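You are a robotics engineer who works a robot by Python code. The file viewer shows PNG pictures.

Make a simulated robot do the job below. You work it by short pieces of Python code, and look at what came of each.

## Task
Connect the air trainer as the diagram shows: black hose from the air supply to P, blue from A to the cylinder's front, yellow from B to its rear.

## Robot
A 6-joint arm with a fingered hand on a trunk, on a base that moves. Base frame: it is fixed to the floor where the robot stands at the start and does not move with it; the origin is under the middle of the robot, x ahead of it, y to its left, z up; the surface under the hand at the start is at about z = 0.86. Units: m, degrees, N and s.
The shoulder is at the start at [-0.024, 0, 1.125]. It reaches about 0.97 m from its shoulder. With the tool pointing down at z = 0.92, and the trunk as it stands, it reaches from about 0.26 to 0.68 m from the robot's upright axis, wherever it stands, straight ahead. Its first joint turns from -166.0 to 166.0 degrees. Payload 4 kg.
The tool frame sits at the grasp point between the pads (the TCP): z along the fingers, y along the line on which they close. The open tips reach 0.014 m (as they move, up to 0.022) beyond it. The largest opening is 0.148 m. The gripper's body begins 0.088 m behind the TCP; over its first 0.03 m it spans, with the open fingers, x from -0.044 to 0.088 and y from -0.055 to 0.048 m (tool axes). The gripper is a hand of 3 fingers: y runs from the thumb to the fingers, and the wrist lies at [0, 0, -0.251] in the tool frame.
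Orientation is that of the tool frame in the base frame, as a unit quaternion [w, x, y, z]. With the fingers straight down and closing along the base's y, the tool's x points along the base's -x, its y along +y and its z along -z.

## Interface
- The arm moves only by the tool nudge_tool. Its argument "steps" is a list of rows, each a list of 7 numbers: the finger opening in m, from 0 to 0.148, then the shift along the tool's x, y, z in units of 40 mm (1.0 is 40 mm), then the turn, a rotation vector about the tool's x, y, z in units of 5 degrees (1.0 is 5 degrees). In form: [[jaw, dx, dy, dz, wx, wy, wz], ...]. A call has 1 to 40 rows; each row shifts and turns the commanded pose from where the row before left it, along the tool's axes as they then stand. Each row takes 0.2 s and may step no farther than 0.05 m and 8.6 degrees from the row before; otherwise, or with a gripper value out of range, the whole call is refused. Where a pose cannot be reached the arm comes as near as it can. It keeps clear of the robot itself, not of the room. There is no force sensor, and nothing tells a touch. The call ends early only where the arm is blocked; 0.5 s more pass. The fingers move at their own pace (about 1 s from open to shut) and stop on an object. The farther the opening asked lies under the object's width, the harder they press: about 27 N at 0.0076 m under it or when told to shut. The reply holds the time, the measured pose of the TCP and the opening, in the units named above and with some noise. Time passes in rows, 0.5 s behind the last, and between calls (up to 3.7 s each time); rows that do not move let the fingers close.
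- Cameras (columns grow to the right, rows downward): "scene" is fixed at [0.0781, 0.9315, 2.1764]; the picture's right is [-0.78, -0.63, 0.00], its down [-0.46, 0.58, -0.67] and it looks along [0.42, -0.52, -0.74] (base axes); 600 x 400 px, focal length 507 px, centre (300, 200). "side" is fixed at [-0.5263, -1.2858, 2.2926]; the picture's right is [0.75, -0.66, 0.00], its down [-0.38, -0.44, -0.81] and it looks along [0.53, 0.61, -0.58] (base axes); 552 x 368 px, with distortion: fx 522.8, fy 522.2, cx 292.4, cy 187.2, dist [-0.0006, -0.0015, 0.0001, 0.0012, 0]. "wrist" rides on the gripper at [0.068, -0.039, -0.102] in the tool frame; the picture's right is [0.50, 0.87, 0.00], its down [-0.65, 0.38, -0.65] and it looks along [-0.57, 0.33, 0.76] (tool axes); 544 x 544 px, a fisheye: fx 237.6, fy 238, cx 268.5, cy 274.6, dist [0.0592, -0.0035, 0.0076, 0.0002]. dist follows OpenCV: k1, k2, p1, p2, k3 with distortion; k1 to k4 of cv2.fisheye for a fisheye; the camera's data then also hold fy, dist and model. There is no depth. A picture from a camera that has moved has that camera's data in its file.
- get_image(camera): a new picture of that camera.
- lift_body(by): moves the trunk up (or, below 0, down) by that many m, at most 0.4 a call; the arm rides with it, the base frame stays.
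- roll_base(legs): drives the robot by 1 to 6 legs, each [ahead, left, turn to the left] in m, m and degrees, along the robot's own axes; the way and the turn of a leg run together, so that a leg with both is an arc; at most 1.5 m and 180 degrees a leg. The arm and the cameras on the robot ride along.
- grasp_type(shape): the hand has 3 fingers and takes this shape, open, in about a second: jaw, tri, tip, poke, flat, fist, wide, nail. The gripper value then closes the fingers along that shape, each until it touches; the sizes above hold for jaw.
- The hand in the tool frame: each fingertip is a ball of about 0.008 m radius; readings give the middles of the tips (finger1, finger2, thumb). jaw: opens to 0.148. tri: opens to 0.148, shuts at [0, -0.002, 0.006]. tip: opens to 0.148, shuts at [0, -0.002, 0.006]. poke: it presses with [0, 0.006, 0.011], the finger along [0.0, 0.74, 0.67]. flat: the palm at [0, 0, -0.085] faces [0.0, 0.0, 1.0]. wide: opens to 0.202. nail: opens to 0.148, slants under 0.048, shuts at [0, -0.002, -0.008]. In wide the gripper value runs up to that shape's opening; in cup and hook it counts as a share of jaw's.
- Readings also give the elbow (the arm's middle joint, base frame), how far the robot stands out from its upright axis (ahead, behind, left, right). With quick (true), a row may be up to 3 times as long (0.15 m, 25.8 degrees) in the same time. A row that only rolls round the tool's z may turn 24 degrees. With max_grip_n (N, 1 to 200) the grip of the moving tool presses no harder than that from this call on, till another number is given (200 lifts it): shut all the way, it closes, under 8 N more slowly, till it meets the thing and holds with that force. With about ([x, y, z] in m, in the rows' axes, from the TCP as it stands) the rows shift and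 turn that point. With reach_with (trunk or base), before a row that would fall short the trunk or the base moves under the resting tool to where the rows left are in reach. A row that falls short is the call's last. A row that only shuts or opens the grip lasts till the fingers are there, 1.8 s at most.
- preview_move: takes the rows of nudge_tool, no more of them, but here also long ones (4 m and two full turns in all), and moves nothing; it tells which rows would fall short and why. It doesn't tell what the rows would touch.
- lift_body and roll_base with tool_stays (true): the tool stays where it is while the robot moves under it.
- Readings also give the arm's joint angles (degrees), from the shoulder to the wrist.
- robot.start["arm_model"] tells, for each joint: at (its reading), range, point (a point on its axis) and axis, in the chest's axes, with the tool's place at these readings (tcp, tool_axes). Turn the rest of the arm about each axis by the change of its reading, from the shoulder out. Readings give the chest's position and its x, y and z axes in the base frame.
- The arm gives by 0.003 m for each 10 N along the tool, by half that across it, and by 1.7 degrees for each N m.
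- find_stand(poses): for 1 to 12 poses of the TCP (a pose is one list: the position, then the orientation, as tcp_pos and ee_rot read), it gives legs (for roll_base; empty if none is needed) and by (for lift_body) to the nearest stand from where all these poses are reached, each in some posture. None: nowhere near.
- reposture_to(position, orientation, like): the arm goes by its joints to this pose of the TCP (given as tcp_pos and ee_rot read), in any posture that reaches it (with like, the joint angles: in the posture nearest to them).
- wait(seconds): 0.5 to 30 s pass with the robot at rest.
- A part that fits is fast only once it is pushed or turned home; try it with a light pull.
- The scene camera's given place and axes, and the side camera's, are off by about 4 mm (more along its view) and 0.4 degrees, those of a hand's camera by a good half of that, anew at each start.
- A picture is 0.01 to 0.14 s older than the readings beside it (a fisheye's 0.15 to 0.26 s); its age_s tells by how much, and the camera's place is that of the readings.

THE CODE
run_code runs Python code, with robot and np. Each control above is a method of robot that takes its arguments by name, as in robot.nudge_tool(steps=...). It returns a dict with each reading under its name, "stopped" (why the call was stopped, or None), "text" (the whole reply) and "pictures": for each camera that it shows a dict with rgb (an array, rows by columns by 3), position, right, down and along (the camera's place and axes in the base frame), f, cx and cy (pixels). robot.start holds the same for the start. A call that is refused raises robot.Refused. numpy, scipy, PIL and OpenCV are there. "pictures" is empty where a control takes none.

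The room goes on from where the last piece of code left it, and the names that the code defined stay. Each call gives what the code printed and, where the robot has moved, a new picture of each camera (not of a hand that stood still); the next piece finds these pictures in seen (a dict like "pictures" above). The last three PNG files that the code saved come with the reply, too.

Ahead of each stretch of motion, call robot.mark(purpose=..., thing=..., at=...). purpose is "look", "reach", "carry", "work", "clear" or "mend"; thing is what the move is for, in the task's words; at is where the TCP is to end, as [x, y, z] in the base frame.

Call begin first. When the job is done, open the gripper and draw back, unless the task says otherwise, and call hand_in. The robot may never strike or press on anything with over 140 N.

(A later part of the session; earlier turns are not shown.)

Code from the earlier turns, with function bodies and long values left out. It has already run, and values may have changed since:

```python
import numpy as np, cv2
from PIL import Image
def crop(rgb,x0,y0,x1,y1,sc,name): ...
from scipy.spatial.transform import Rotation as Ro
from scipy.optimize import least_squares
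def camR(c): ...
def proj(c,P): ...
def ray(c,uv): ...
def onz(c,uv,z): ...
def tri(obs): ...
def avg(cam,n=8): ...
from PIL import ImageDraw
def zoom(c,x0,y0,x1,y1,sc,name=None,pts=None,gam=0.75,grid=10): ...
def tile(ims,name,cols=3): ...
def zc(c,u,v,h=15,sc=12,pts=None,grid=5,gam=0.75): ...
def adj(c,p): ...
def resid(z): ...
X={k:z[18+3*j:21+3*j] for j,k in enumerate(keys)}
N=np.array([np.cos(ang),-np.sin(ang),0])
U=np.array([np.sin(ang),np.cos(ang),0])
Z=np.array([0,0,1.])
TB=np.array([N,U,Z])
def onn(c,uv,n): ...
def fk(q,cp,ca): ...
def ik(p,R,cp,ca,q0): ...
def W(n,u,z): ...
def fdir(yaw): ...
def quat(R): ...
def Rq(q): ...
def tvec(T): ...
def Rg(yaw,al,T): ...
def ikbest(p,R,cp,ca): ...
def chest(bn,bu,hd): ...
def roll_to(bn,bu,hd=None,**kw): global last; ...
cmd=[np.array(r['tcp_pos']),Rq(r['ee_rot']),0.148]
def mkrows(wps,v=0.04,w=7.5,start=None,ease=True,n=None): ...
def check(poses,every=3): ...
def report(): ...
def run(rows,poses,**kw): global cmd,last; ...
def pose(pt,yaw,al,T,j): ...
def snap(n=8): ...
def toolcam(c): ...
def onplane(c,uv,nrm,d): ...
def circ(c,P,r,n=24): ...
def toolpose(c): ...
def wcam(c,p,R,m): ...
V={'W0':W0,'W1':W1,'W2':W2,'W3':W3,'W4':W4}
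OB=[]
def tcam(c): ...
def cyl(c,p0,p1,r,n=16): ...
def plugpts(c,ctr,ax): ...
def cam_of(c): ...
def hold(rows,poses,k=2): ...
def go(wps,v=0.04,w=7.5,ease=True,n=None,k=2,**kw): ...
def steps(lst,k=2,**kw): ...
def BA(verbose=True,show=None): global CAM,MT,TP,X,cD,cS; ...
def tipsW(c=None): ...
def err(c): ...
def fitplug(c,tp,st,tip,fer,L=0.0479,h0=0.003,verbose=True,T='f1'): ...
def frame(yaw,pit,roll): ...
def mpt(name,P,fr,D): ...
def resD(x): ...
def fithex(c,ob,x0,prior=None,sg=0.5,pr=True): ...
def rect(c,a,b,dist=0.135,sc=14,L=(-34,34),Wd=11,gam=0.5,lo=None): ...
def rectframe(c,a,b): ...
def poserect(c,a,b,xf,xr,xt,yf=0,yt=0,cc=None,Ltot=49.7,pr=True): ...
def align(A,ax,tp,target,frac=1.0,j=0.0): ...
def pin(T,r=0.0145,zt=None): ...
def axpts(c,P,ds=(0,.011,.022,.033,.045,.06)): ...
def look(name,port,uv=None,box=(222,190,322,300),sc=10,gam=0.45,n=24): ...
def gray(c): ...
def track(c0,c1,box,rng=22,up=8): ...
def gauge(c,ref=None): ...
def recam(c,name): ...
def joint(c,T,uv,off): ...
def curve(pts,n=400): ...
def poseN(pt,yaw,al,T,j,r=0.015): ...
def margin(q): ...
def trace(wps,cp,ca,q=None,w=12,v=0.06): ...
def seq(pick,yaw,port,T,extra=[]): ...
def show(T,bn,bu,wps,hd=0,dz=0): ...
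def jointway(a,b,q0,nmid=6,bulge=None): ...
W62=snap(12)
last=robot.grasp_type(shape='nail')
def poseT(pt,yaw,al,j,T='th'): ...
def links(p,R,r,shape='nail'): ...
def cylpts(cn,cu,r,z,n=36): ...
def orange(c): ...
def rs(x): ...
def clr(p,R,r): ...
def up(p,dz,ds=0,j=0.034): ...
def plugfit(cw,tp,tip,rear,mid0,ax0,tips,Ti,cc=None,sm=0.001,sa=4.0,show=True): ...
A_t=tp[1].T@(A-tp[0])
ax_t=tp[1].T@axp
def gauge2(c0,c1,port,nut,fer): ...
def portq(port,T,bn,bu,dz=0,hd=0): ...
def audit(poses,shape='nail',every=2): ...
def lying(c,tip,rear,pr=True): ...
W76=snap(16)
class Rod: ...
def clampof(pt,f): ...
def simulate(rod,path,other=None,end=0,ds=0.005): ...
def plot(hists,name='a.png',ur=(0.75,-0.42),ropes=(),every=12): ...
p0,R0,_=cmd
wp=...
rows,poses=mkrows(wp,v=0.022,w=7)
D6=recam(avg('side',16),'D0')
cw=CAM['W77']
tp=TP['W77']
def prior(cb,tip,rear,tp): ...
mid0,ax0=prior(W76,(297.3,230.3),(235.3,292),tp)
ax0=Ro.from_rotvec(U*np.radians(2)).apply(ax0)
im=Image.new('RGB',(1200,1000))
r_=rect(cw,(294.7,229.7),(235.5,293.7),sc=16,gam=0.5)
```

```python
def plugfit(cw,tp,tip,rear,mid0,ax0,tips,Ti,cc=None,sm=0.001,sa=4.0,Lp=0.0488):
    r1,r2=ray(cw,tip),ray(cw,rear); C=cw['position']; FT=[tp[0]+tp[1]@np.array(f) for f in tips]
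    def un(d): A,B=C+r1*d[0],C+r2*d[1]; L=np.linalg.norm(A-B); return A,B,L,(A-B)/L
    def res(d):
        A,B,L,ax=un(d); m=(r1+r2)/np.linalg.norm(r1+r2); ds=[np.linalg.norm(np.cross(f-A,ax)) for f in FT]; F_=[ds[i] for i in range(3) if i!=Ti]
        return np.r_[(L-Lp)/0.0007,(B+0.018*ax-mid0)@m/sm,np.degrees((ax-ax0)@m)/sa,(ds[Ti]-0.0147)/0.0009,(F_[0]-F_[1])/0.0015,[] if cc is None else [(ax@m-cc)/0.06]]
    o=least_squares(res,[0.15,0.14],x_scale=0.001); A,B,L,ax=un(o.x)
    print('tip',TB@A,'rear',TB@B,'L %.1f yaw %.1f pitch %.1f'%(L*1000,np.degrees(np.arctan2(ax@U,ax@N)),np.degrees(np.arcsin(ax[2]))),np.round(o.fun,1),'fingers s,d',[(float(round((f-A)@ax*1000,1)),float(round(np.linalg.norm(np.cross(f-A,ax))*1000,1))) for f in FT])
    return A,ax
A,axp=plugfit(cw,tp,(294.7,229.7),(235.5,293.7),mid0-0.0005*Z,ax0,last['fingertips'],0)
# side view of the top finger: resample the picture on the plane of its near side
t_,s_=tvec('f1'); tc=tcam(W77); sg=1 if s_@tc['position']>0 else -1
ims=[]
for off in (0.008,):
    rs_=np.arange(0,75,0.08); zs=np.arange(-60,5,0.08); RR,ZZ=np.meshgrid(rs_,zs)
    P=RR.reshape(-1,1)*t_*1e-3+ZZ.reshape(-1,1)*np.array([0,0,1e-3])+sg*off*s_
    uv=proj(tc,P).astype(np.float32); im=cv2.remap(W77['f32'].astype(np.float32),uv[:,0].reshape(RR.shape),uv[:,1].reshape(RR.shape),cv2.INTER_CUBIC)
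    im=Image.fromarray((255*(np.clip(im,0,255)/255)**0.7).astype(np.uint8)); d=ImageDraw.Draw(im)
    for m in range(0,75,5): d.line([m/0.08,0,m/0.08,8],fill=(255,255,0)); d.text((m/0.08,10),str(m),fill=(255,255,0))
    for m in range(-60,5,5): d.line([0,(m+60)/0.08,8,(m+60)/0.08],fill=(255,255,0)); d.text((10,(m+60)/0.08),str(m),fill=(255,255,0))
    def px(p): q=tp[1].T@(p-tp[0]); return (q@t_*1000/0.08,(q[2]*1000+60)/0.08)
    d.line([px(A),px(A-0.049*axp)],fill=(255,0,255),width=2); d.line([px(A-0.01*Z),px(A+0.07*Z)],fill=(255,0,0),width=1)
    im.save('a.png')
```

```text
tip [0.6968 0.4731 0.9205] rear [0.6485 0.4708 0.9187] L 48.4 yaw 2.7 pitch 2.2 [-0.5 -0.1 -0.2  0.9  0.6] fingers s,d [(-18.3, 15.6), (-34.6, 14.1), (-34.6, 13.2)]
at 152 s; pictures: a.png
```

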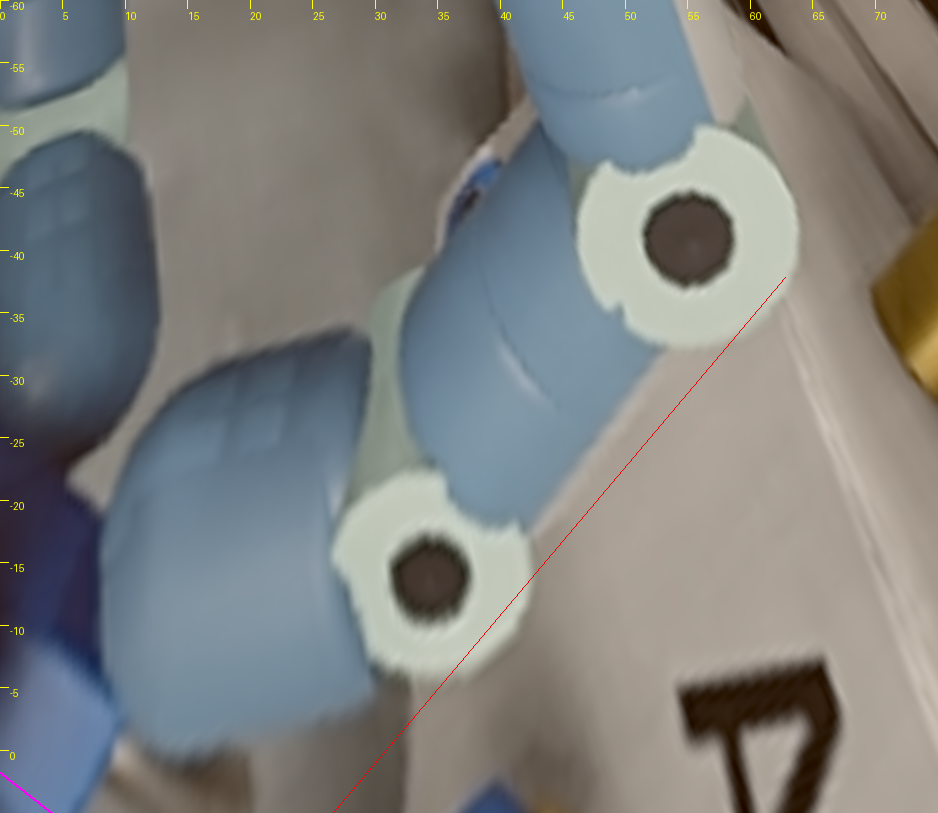

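```python
def holdstate(A,axp,tp,sG=0.035):
    global A_t,ax_t,G_t,E0
    A_t=tp[1].T@(A-tp[0]); ax_t=tp[1].T@axp; G_t=A_t-sG*ax_t; E0=(tp[0]-cmd[0],tp[1]@cmd[1].T)
def aimpose(port,depth,pitch=0.,yaw=0.):
    """command that puts the held plug's tip at that depth on the port's axis, the plug at that pitch and yaw"""
    Ra=E0[1]@cmd[1]; a=Ra@ax_t; y0=np.degrees(np.arctan2(a@U,a@N)); p0_=np.degrees(np.arcsin(a[2]))
    Q=Ro.from_rotvec(Z*np.radians(yaw-y0)).as_matrix(); Q=Ro.from_rotvec(-fdir(yaw+90)*np.radians(pitch-p0_)).as_matrix()@Q
    Rn=Q@Ra; pn=X[port]+depth*N-Rn@A_t; return (pn-E0[0],E0[1].T@Rn,0.0)
holdstate(A,axp,tp); print(TB@E0[0]*1000)
E0=(0.6*E0[0]+0.4*W(0,0,-0.001),E0[1])
w=aimpose('A',-0.003,pitch=2.0); print(TB@w[0],np.degrees(np.arccos(-w[1][2,2])))
robot.mark(purpose="carry",thing="blue hose plug to port A",at=w[0].tolist())
go([w],v=0.007,w=2.5,k=2)
c=look('W78','A',box=(225,195,325,300),sc=10,gam=0.5)
```

```text
[-1.6385  0.4881 -1.1149]
[0.697  0.4685 0.9211] 39.83000421986239
t 153.2 stopped None tcp(nuz) [0.6962 0.4702 0.9195] err(nuz)mm [-0.8  1.7 -1.6] rot err [ 0.09  0.1  -0.11]
 grip 0.0148 tips [[0.0112, 0.0059, -0.0089], [-0.0126, 0.0074, -0.0076], [0.0002, -0.0156, -0.009]] r [12.7 14.6 15.6] q [-0.9, 19.9, 0.0, 92.3, -35.9, 21.7, 109.3]
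[[0.7002 0.4703 0.9337]
 [0.6851 0.4579 0.92  ]
 [0.6852 0.4842 0.9209]] err [-0.8  1.6 -2.3] port px [300.3023 228.1635]
at 153 s; pictures: scene, wrist, side, a.png
```

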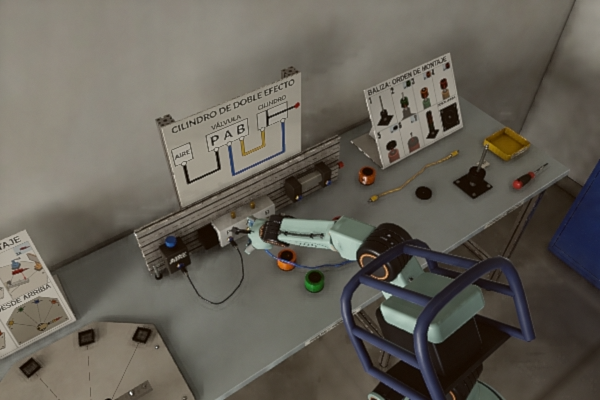

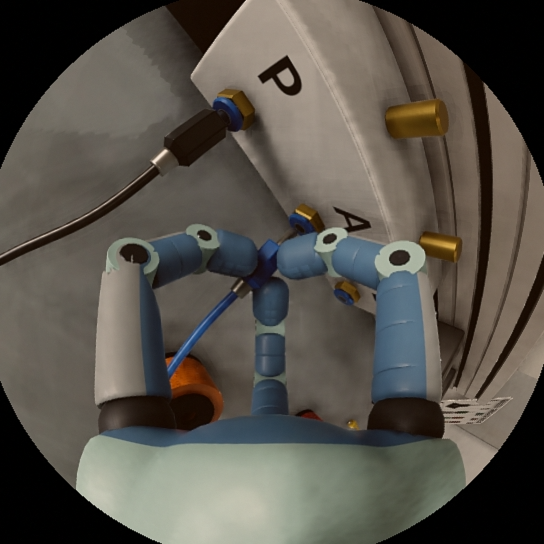

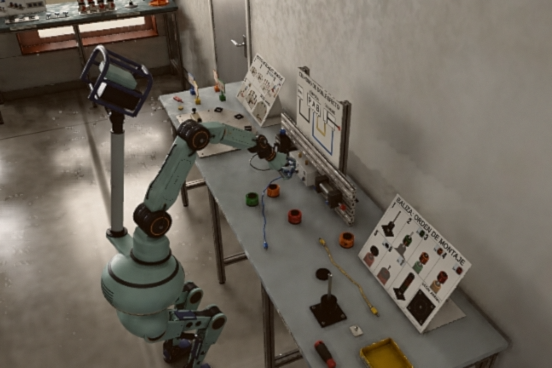

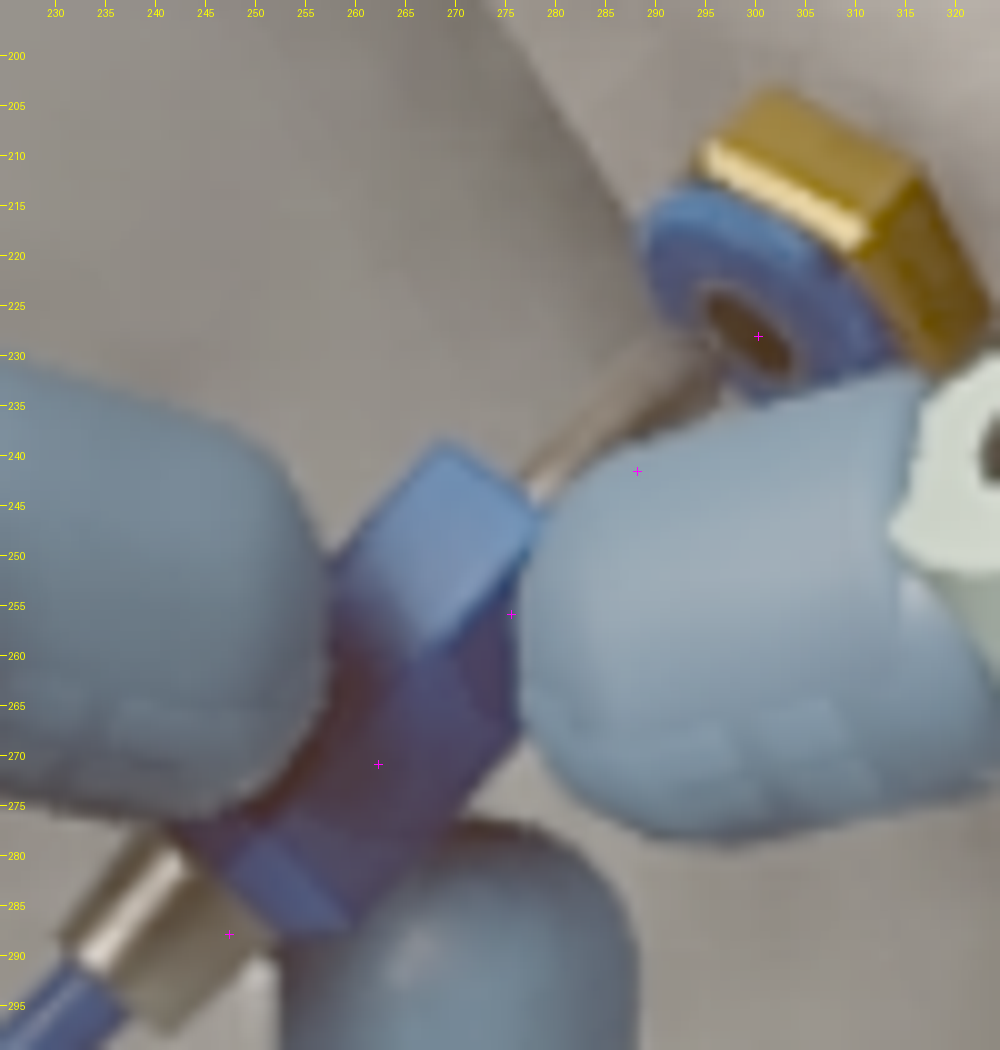

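```python
p0,R0,_=cmd; dl=-0.001*U+0.0009*Z
robot.mark(purpose="work",thing="blue hose plug into port A",at=(p0+0.009*N).tolist())
steps([(p0+dl+d*0.001*N,R0,0.0) for d in (0.8,2.5,5,7.5,9.5)],k=2)
c=look('W79','A',box=(225,195,325,300),sc=10,gam=0.5)
```

```text
t 155.0 stopped None tcp(nuz) [0.7046 0.4688 0.9215] err(nuz)mm [-1.9  1.3 -0.5] rot err [ 0.09  0.1  -0.11]
 grip 0.0141 tips [[0.0082, 0.0039, -0.0111], [-0.0126, 0.0074, -0.0076], [0.0002, -0.0156, -0.009]] r [ 9.1 14.6 15.6] q [-0.3, 21.0, 0.0, 90.2, -33.5, 22.3, 106.6]
[[0.7049 0.4698 0.9355]
 [0.694  0.4569 0.9223]
 [0.6941 0.4833 0.9232]] err [-1.4  1.7 -0.8] port px [287.2147 237.2258]
at 155 s; pictures: scene, wrist, side, a.png
```

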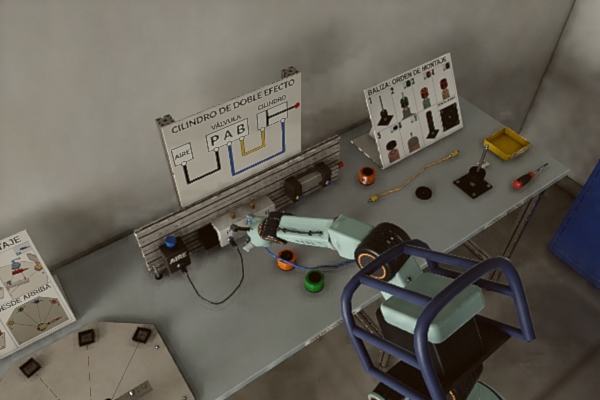

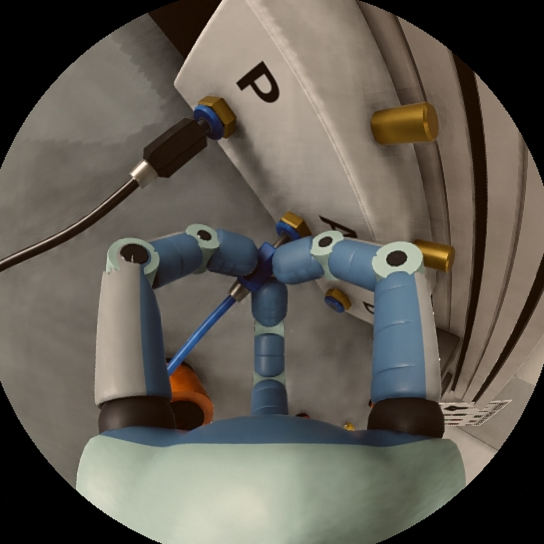

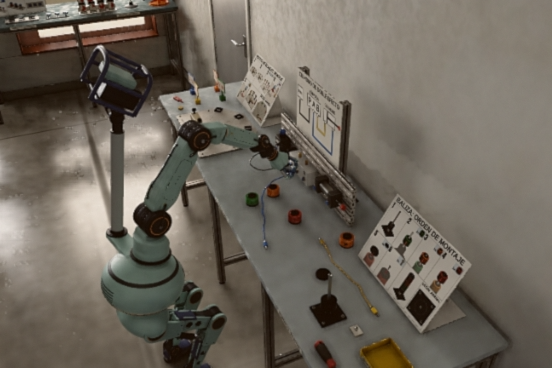

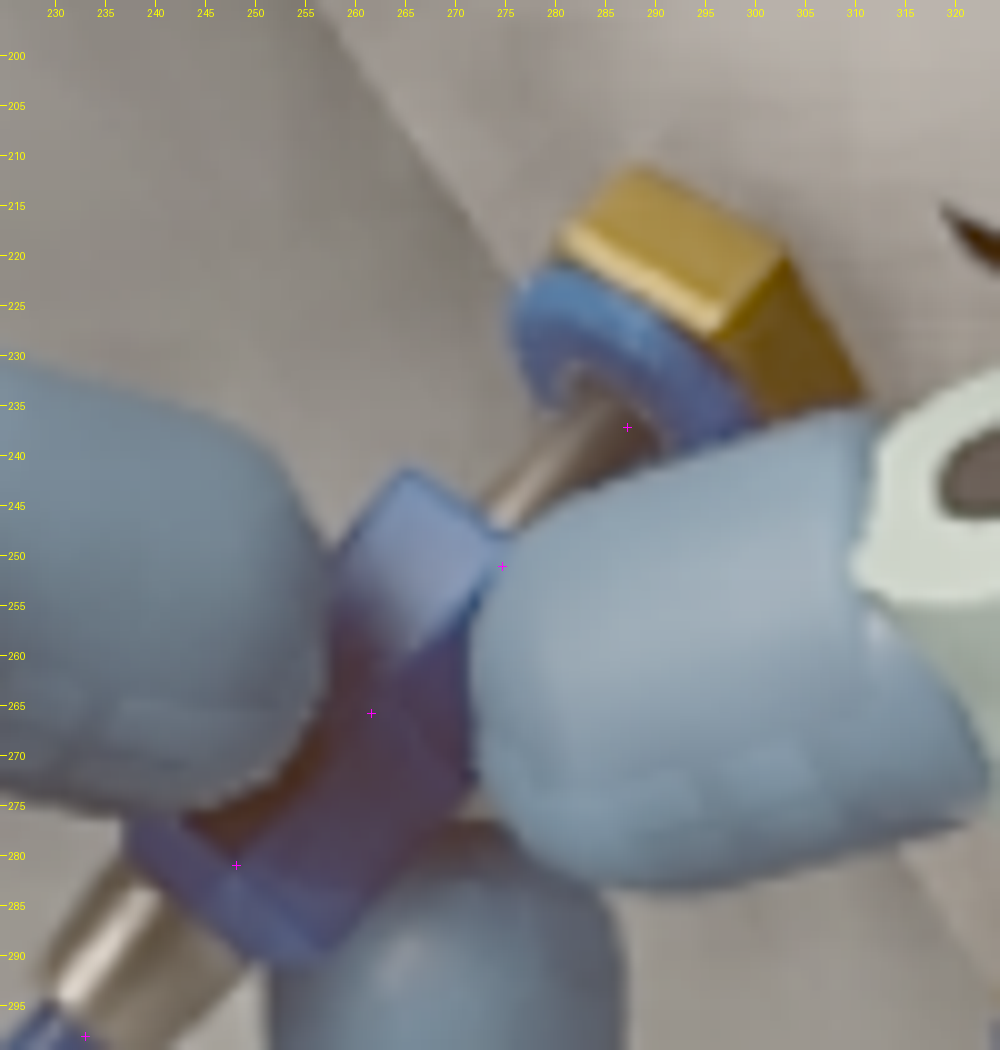

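```python
def pitched(p0,R0,G,deg,d):
    Q=Ro.from_rotvec(-U*np.radians(deg)).as_matrix(); return (G+Q@(p0-G)+d,Q@R0,0.0)
p0,R0,_=cmd; G=p0+R0@G_t+0.002*N
robot.mark(purpose="work",thing="blue hose plug into port A",at=(p0+0.011*N).tolist())
steps([(p0,R0,0.0)]+[pitched(p0,R0,G,a,d*0.001*N-0.0003*U) for d,a in ((1.5,1),(3.5,2),(5.5,3),(7.5,4),(9.5,4.5),(11,4.5))],k=2,max_grip_n=17)
c=look('W80','A',box=(220,205,320,310),sc=10,gam=0.5)
```

```text
t 157.1 stopped None tcp(nuz) [0.7131 0.4688 0.9232] err(nuz)mm [-4.2  1.7  0.5] rot err [-0.06  0.33 -0.07]
 grip 0.0106 tips [[0.0024, 0.0008, -0.0133], [-0.0121, 0.0064, -0.008], [0.0, -0.0164, -0.0073]] r [ 2.5 13.7 16.4] q [-0.7, 21.1, 0.0, 92.2, -47.7, 18.5, 120.5]
[[0.7049 0.47   0.9337]
 [0.701  0.4581 0.9231]
 [0.702  0.4838 0.922 ]] err [-5.   1.9 -0.3] port px [276.5945 246.0381]
at 157 s; pictures: scene, wrist, side, a.png
```

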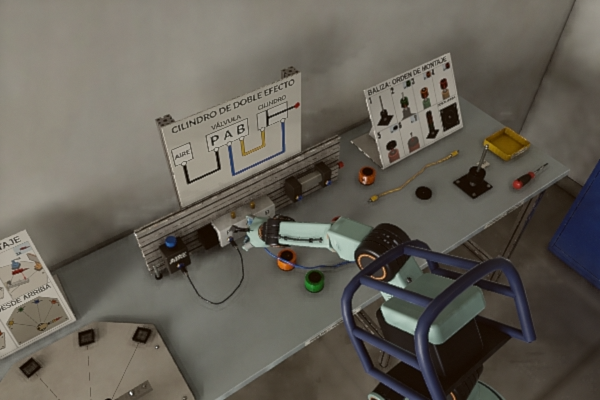

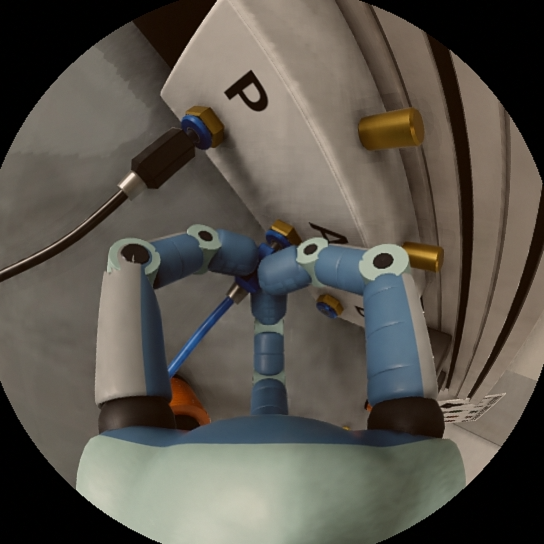

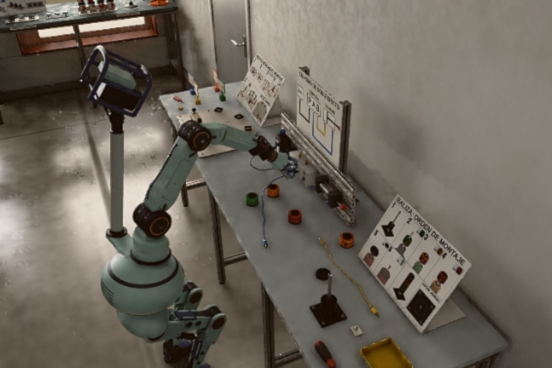

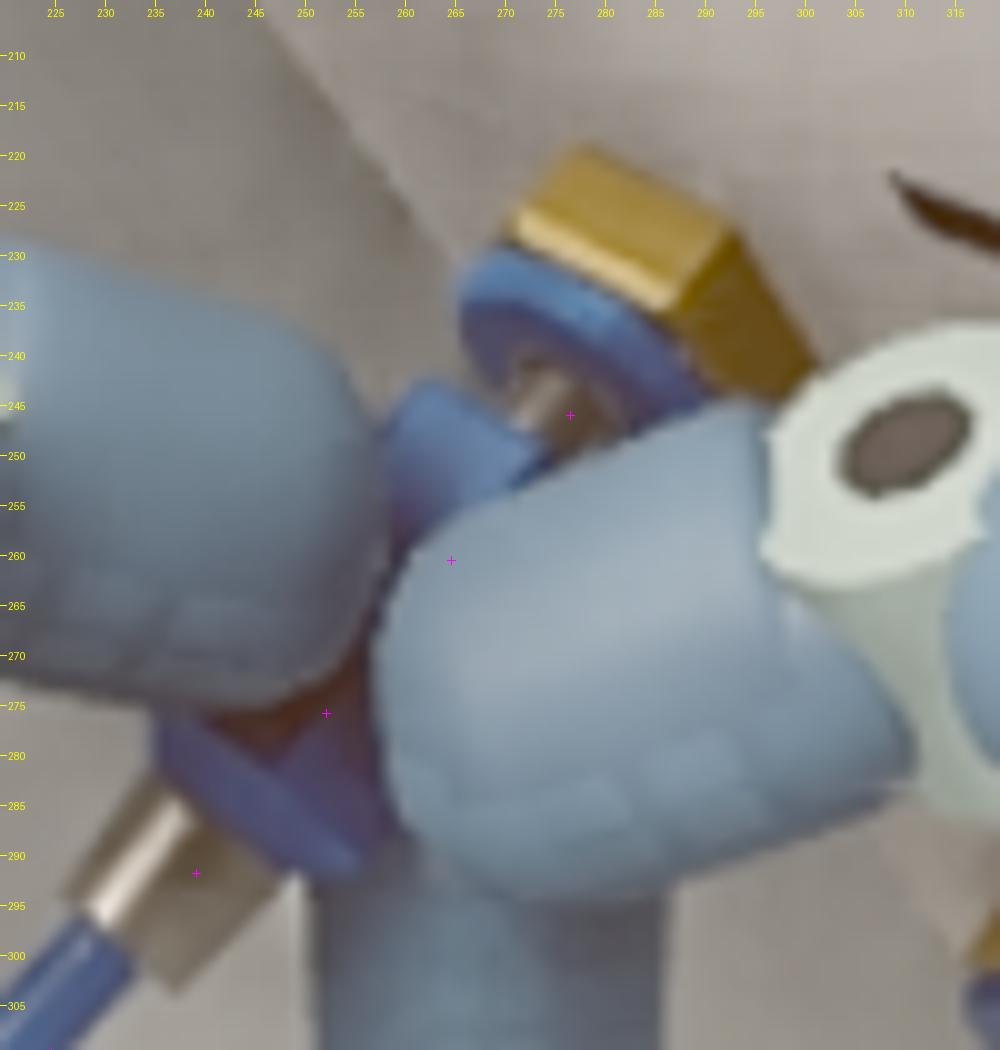

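```python
p0,R0,_=cmd
steps([(p0+d*0.001*N,R0,0.0) for d in (1.2,2.2)],k=2)
W81=snap(24); print(np.round(TB@err(W81)*1000,1))
gauge2(W80,W81,'A',(264,217,296,240),(222,282,246,308))
zoom(W81,220,205,320,310,8,'a.png',gam=0.5,grid=5)
```

```text
t 158.0 stopped None tcp(nuz) [0.7156 0.4693 0.9226] err(nuz)mm [-3.9  2.2 -0.1] rot err [-0.16  0.29 -0.11]
 grip 0.0112 tips [[0.0041, 0.0015, -0.0128], [-0.0121, 0.0064, -0.008], [0.0004, -0.0176, -0.0075]] r [ 4.4 13.7 17.6] q [-0.6, 21.3, 0.0, 91.6, -47.1, 18.5, 119.8]
[-4.1  1.1  0.2]
hand drew back -3.15 mm, plug in hand 0.52, plug out -2.63 (match 0.96 0.98)
at 158 s; pictures: scene, wrist, side, a.png
```

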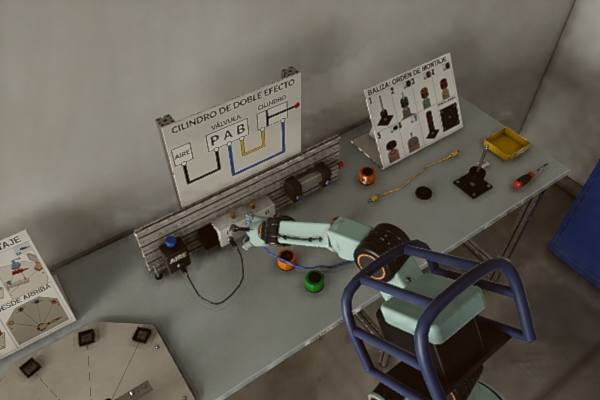

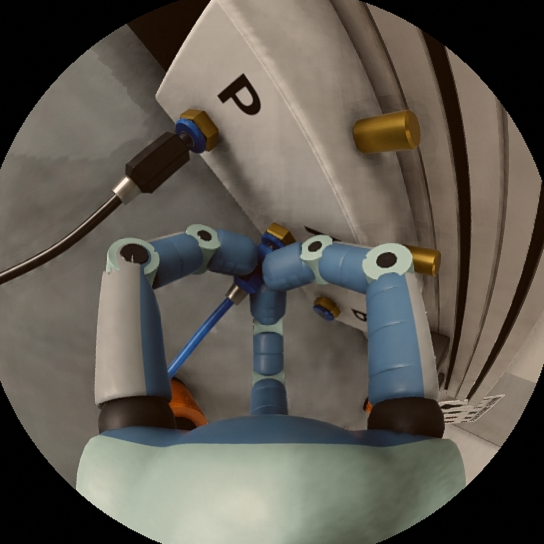

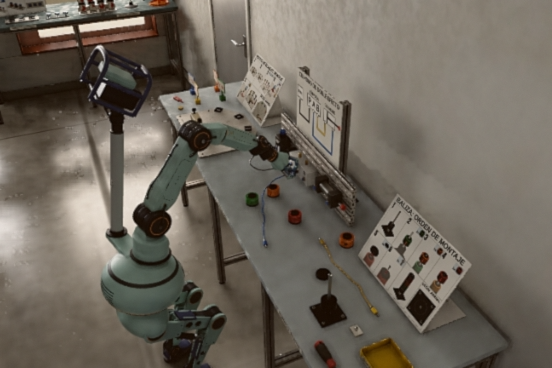

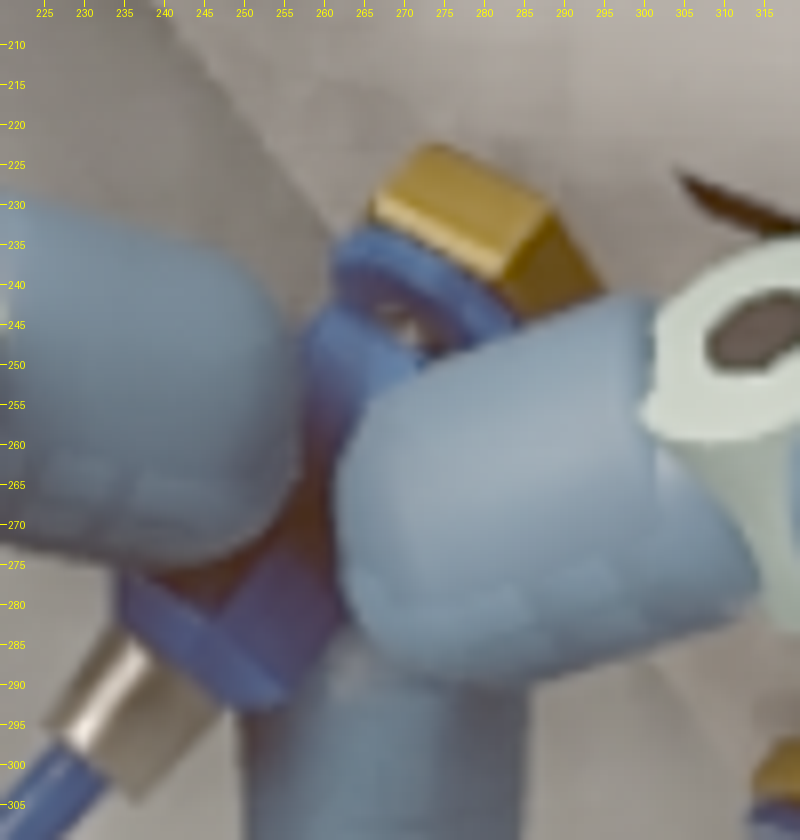

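```python
def rectport(c,port,off=(0,0),sc=16,L=(-46,16),Wd=13,gam=0.5):
    """picture resampled on the plane through the port's axis that faces the camera; x = mm along the axis from the mouth"""
    cc=cam_of(c); P0=X[port]; v=P0-0.015*N-cc['position']; y=np.cross(v,N); y/=np.linalg.norm(y)
    xs=np.arange(L[0]*sc,L[1]*sc)/sc; ys=np.arange(-Wd*sc,Wd*sc)/sc; XX,YY=np.meshgrid(xs,ys)
    uv=(proj(cc,P0+XX.reshape(-1,1)*N*1e-3+YY.reshape(-1,1)*y*1e-3)+off).astype(np.float32)
    im=cv2.remap(c['f32'].astype(np.float32),uv[:,0].reshape(XX.shape),uv[:,1].reshape(XX.shape),cv2.INTER_CUBIC)
    im=Image.fromarray((255*(np.clip(im,0,255)/255)**gam).astype(np.uint8)); d=ImageDraw.Draw(im)
    for m in range(L[0],L[1],2):
        Xp=(m-L[0])*sc; d.line([Xp,0,Xp,6 if m%10 else 12],fill=(255,255,0)); d.line([Xp,Wd*sc-2,Xp,Wd*sc+2],fill=(255,0,255))
        if m%10==0: d.text((Xp-6,13),str(m),fill=(255,255,0)); d.line([Xp,Wd*sc-6,Xp,Wd*sc+6],fill=(255,0,255))
    return im
ims=[rectport(W80,'A'),rectport(W81,'A'),rectport(W81,'P'),rectport(W72,'P'),rectport(W79,'A'),rectport(W62,'S')]
im=Image.new('RGB',(992*2,416*3))
for i,a in enumerate(ims): im.paste(a,(992*(i//3),416*(i%3)))
im.save('a.png')
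```

```text
at 158 s; pictures: a.png
```

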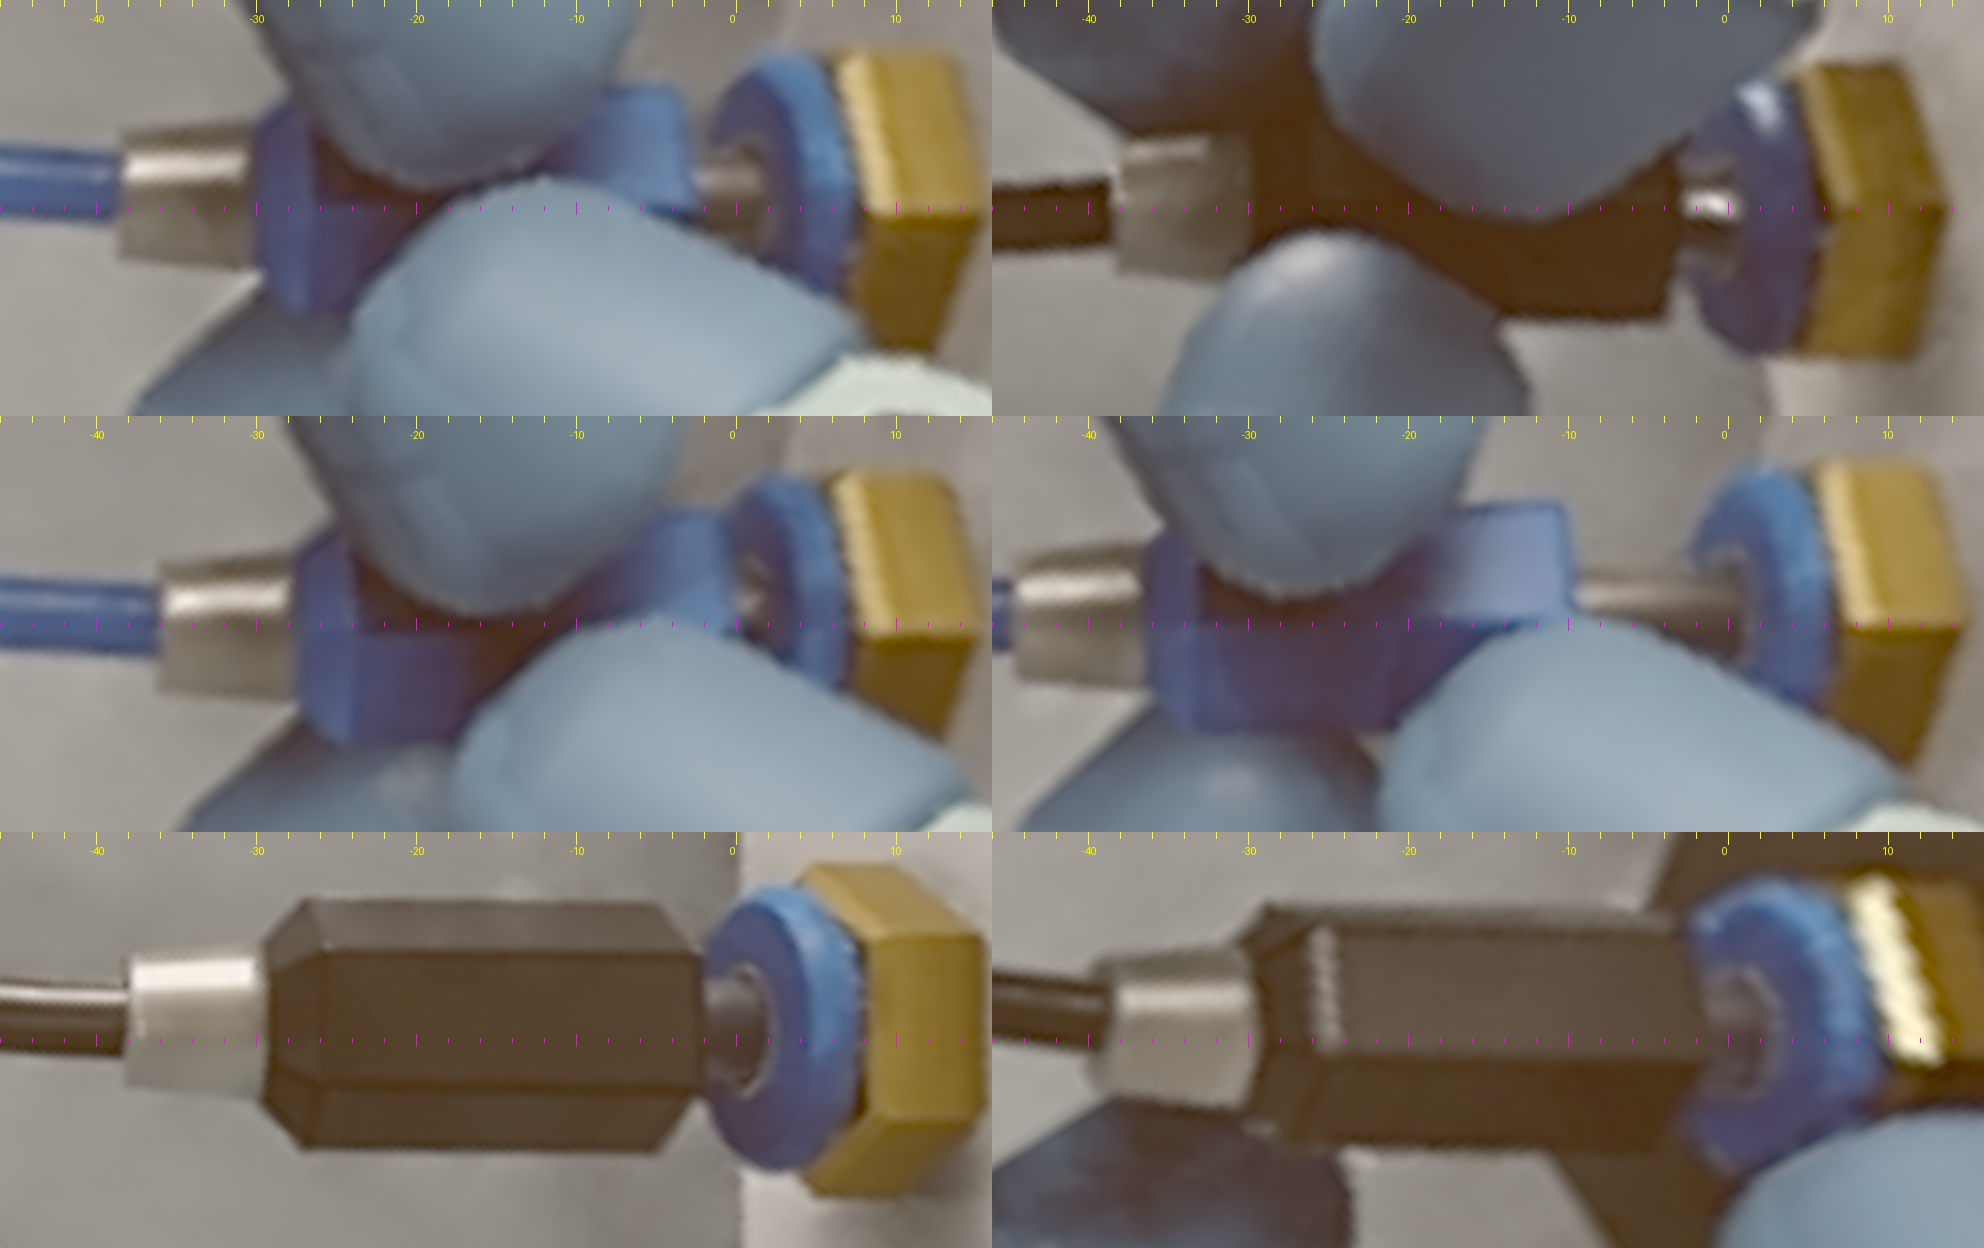

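```python
p0,R0,_=cmd
steps([(p0+d*0.001*N,R0,0.0) for d in (1.2,2.2)],k=2)
W82=snap(24); print(np.round(TB@err(W82)*1000,1),tipsW(W82))
gauge2(W81,W82,'A',(260,221,292,244),(222,282,246,308))
im=Image.new('RGB',(992,416*2)); im.paste(rectport(W81,'A'),(0,0)); im.paste(rectport(W82,'A'),(0,416)); im.save('a.png')
```

```text
t 158.9 stopped None tcp(nuz) [0.7159 0.469  0.9227] err(nuz)mm [-5.8  1.8  0. ] rot err [-0.17  0.15  0.03]
 grip 0.0115 tips [[0.0041, 0.0015, -0.0128], [-0.0121, 0.0064, -0.008], [0.0004, -0.0176, -0.0075]] r [ 4.4 13.7 17.6] q [-0.5, 21.4, 0.0, 91.5, -47.2, 18.5, 119.8]
[-6.   0.8  0.3] [[0.7099 0.469  0.9352]
 [0.7043 0.4569 0.9237]
 [0.7051 0.484  0.9225]]
hand drew back -0.68 mm, plug in hand 0.15, plug out -0.53 (match 0.98 0.98)
at 159 s; pictures: scene, wrist, side, a.png
```

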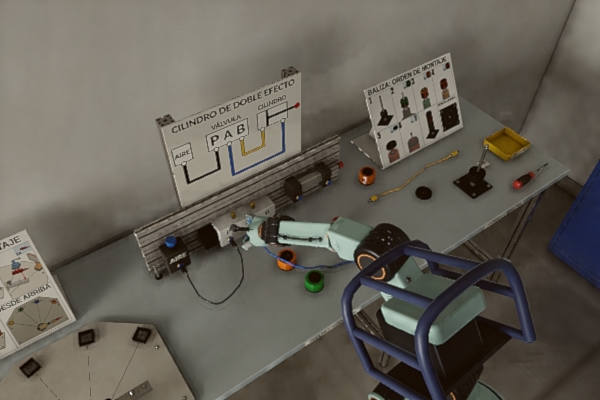

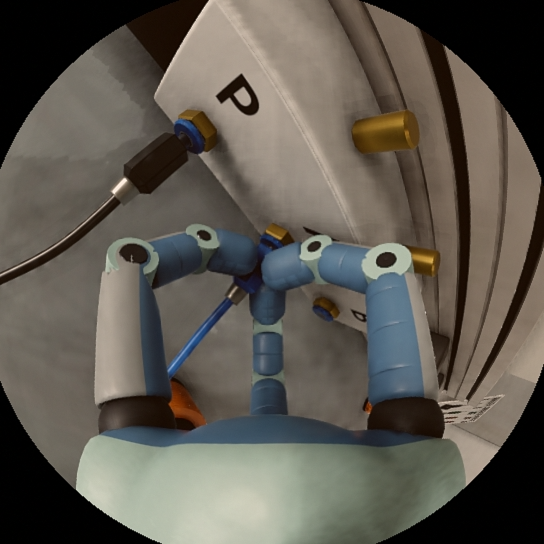

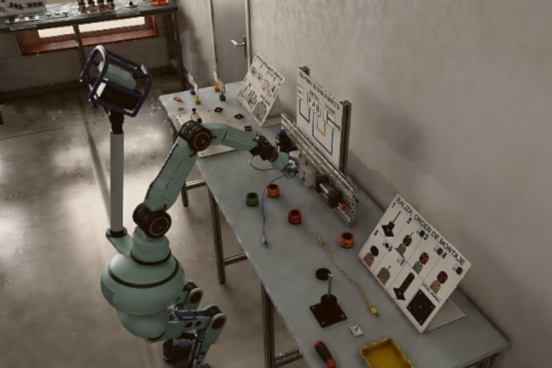

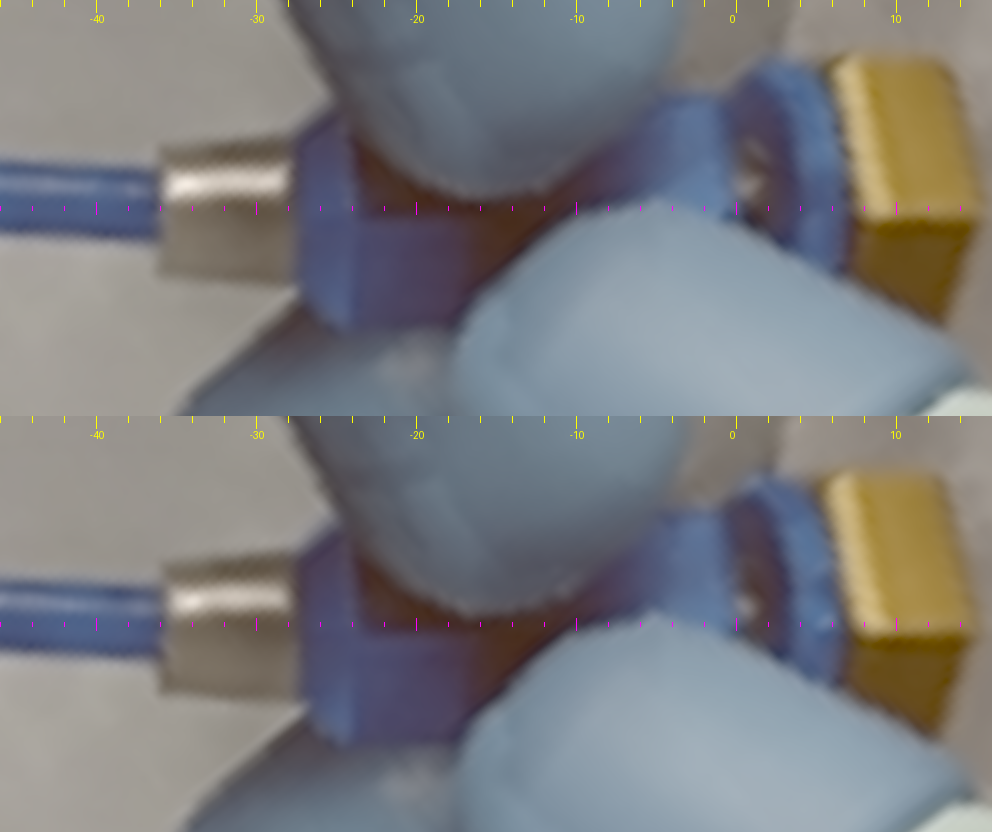

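```python
p0,R0,_=cmd
steps([(p0+d*0.001*N,R0,0.0) for d in (1.2,2.4)],k=2)
W83=snap(24); print(np.round(TB@err(W83)*1000,1),tipsW(W83))
gauge2(W82,W83,'A',(260,221,292,244),(222,282,246,308))
im=Image.new('RGB',(992,416*2)); im.paste(rectport(W82,'A'),(0,0)); im.paste(rectport(W83,'A'),(0,416)); im.save('a.png')
```

```text
t 159.8 stopped None tcp(nuz) [0.72   0.4693 0.9233] err(nuz)mm [-4.1  2.1  0.6] rot err [-0.23  0.01  0.01]
 grip 0.011 tips [[0.0008, -0.0004, -0.0181], [-0.0122, 0.0073, -0.0075], [0.0003, -0.0158, -0.008]] r [ 0.9 14.2 15.8] q [-0.5, 21.9, 0.0, 90.9, -47.3, 18.5, 119.9]
[-4.9  1.4  0.4] [[0.707  0.4699 0.9363]
 [0.7084 0.4566 0.9236]
 [0.7088 0.4829 0.9234]]
hand drew back -3.10 mm, plug in hand 2.65, plug out -0.45 (match 0.96 0.97)
at 160 s; pictures: scene, wrist, side, a.png
```

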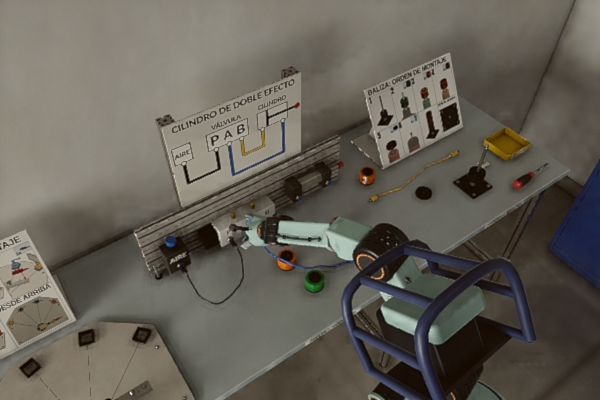

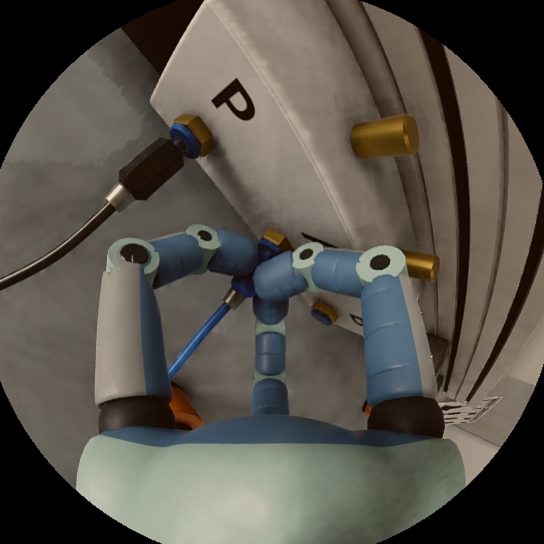

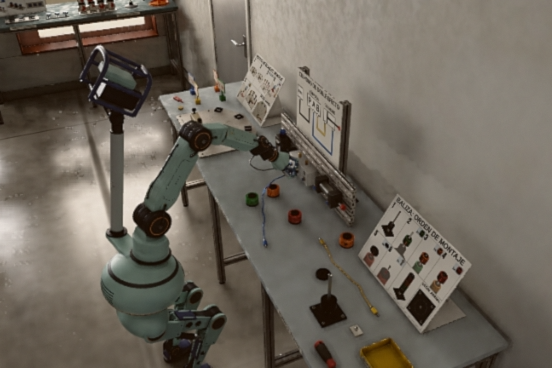

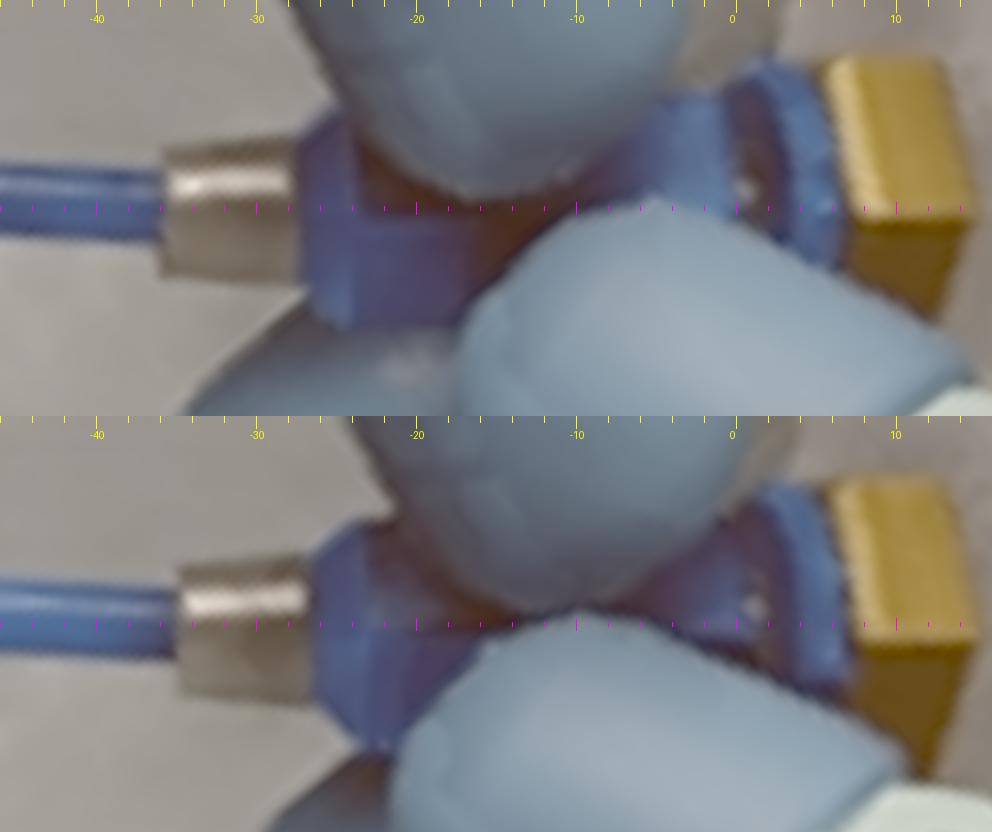

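```python
p0,R0,_=cmd
robot.mark(purpose="work",thing="blue hose plug in port A: check pull",at=(p0-0.011*N).tolist())
PL=[]
for seq_ in [(2.5,5,6.5),(8.2,),(9.8,),(11.3,)]:
    steps([(p0-d*0.001*N,R0,0.0) for d in seq_],k=2); c=snap(20); PL.append(c); print(seq_[-1],'err',np.round(TB@err(c)*1000,1))
    x=gauge2(W83,c,'A',(258,226,288,246),(219,286,243,311))
    if x>1.6: break
im=Image.new('RGB',(992,416*2)); im.paste(rectport(PL[0],'A'),(0,0)); im.paste(rectport(PL[-1],'A'),(0,416)); im.save('a.png')
```

```text
t 161.0 stopped None tcp(nuz) [0.7184 0.471  0.9233] err(nuz)mm [0.8 3.8 0.6] rot err [-0.08  0.18 -0.19]
 grip 0.0097 tips [[0.0007, 0.0002, -0.0168], [-0.0104, 0.0071, -0.0071], [0.0003, -0.0158, -0.008]] r [ 0.7 12.6 15.8] q [-0.6, 21.5, 0.0, 91.4, -47.3, 18.5, 120.1]
6.5 err [0.6 2.8 0.1]
hand drew back 0.61 mm, plug in hand -0.66, plug out -0.05 (match 0.98 0.98)
t 161.7 stopped None tcp(nuz) [0.7182 0.4704 0.9235] err(nuz)mm [2.3 3.3 0.8] rot err [-0.04  0.04 -0.17]
 grip 0.0097 tips [[0.0017, 0.0009, -0.0158], [-0.0104, 0.0071, -0.0071], [0.0003, -0.0158, -0.008]] r [ 1.9 12.6 15.8] q [-0.6, 21.3, 0.0, 91.7, -48.1, 18.3, 120.9]
8.2 err [1.8 2.2 0.2]
hand drew back 1.14 mm, plug in hand -1.10, plug out 0.04 (match 0.97 0.97)
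t 162.4 stopped None tcp(nuz) [0.7177 0.4704 0.9236] err(nuz)mm [3.4 3.2 0.9] rot err [ 0.05 -0.01 -0.  ]
 grip 0.0092 tips [[0.002, 0.0007, -0.0145], [-0.0104, 0.0071, -0.0071], [0.0003, -0.0158, -0.008]] r [ 2.1 12.6 15.8] q [-0.6, 21.2, 0.0, 91.8, -48.5, 18.3, 121.3]
9.8 err [3.  2.2 0.3]
hand drew back 1.51 mm, plug in hand -1.47, plug out 0.04 (match 0.97 0.98)
t 163.1 stopped None tcp(nuz) [0.7162 0.4687 0.9222] err(nuz)mm [ 3.4  1.5 -0.5] rot err [-0.1  -0.1  -0.19]
 grip 0.0092 tips [[0.0034, 0.0017, -0.0144], [-0.0104, 0.0071, -0.0071], [0.0003, -0.0158, -0.008]] r [ 3.8 12.6 15.8] q [-0.7, 21.1, 0.0, 92.0, -48.8, 18.2, 121.6]
11.3 err [ 2.7  1.2 -0.5]
hand drew back 2.24 mm, plug in hand -2.28, plug out -0.04 (match 0.94 0.97)
at 163 s; pictures: scene, wrist, side, a.png
```

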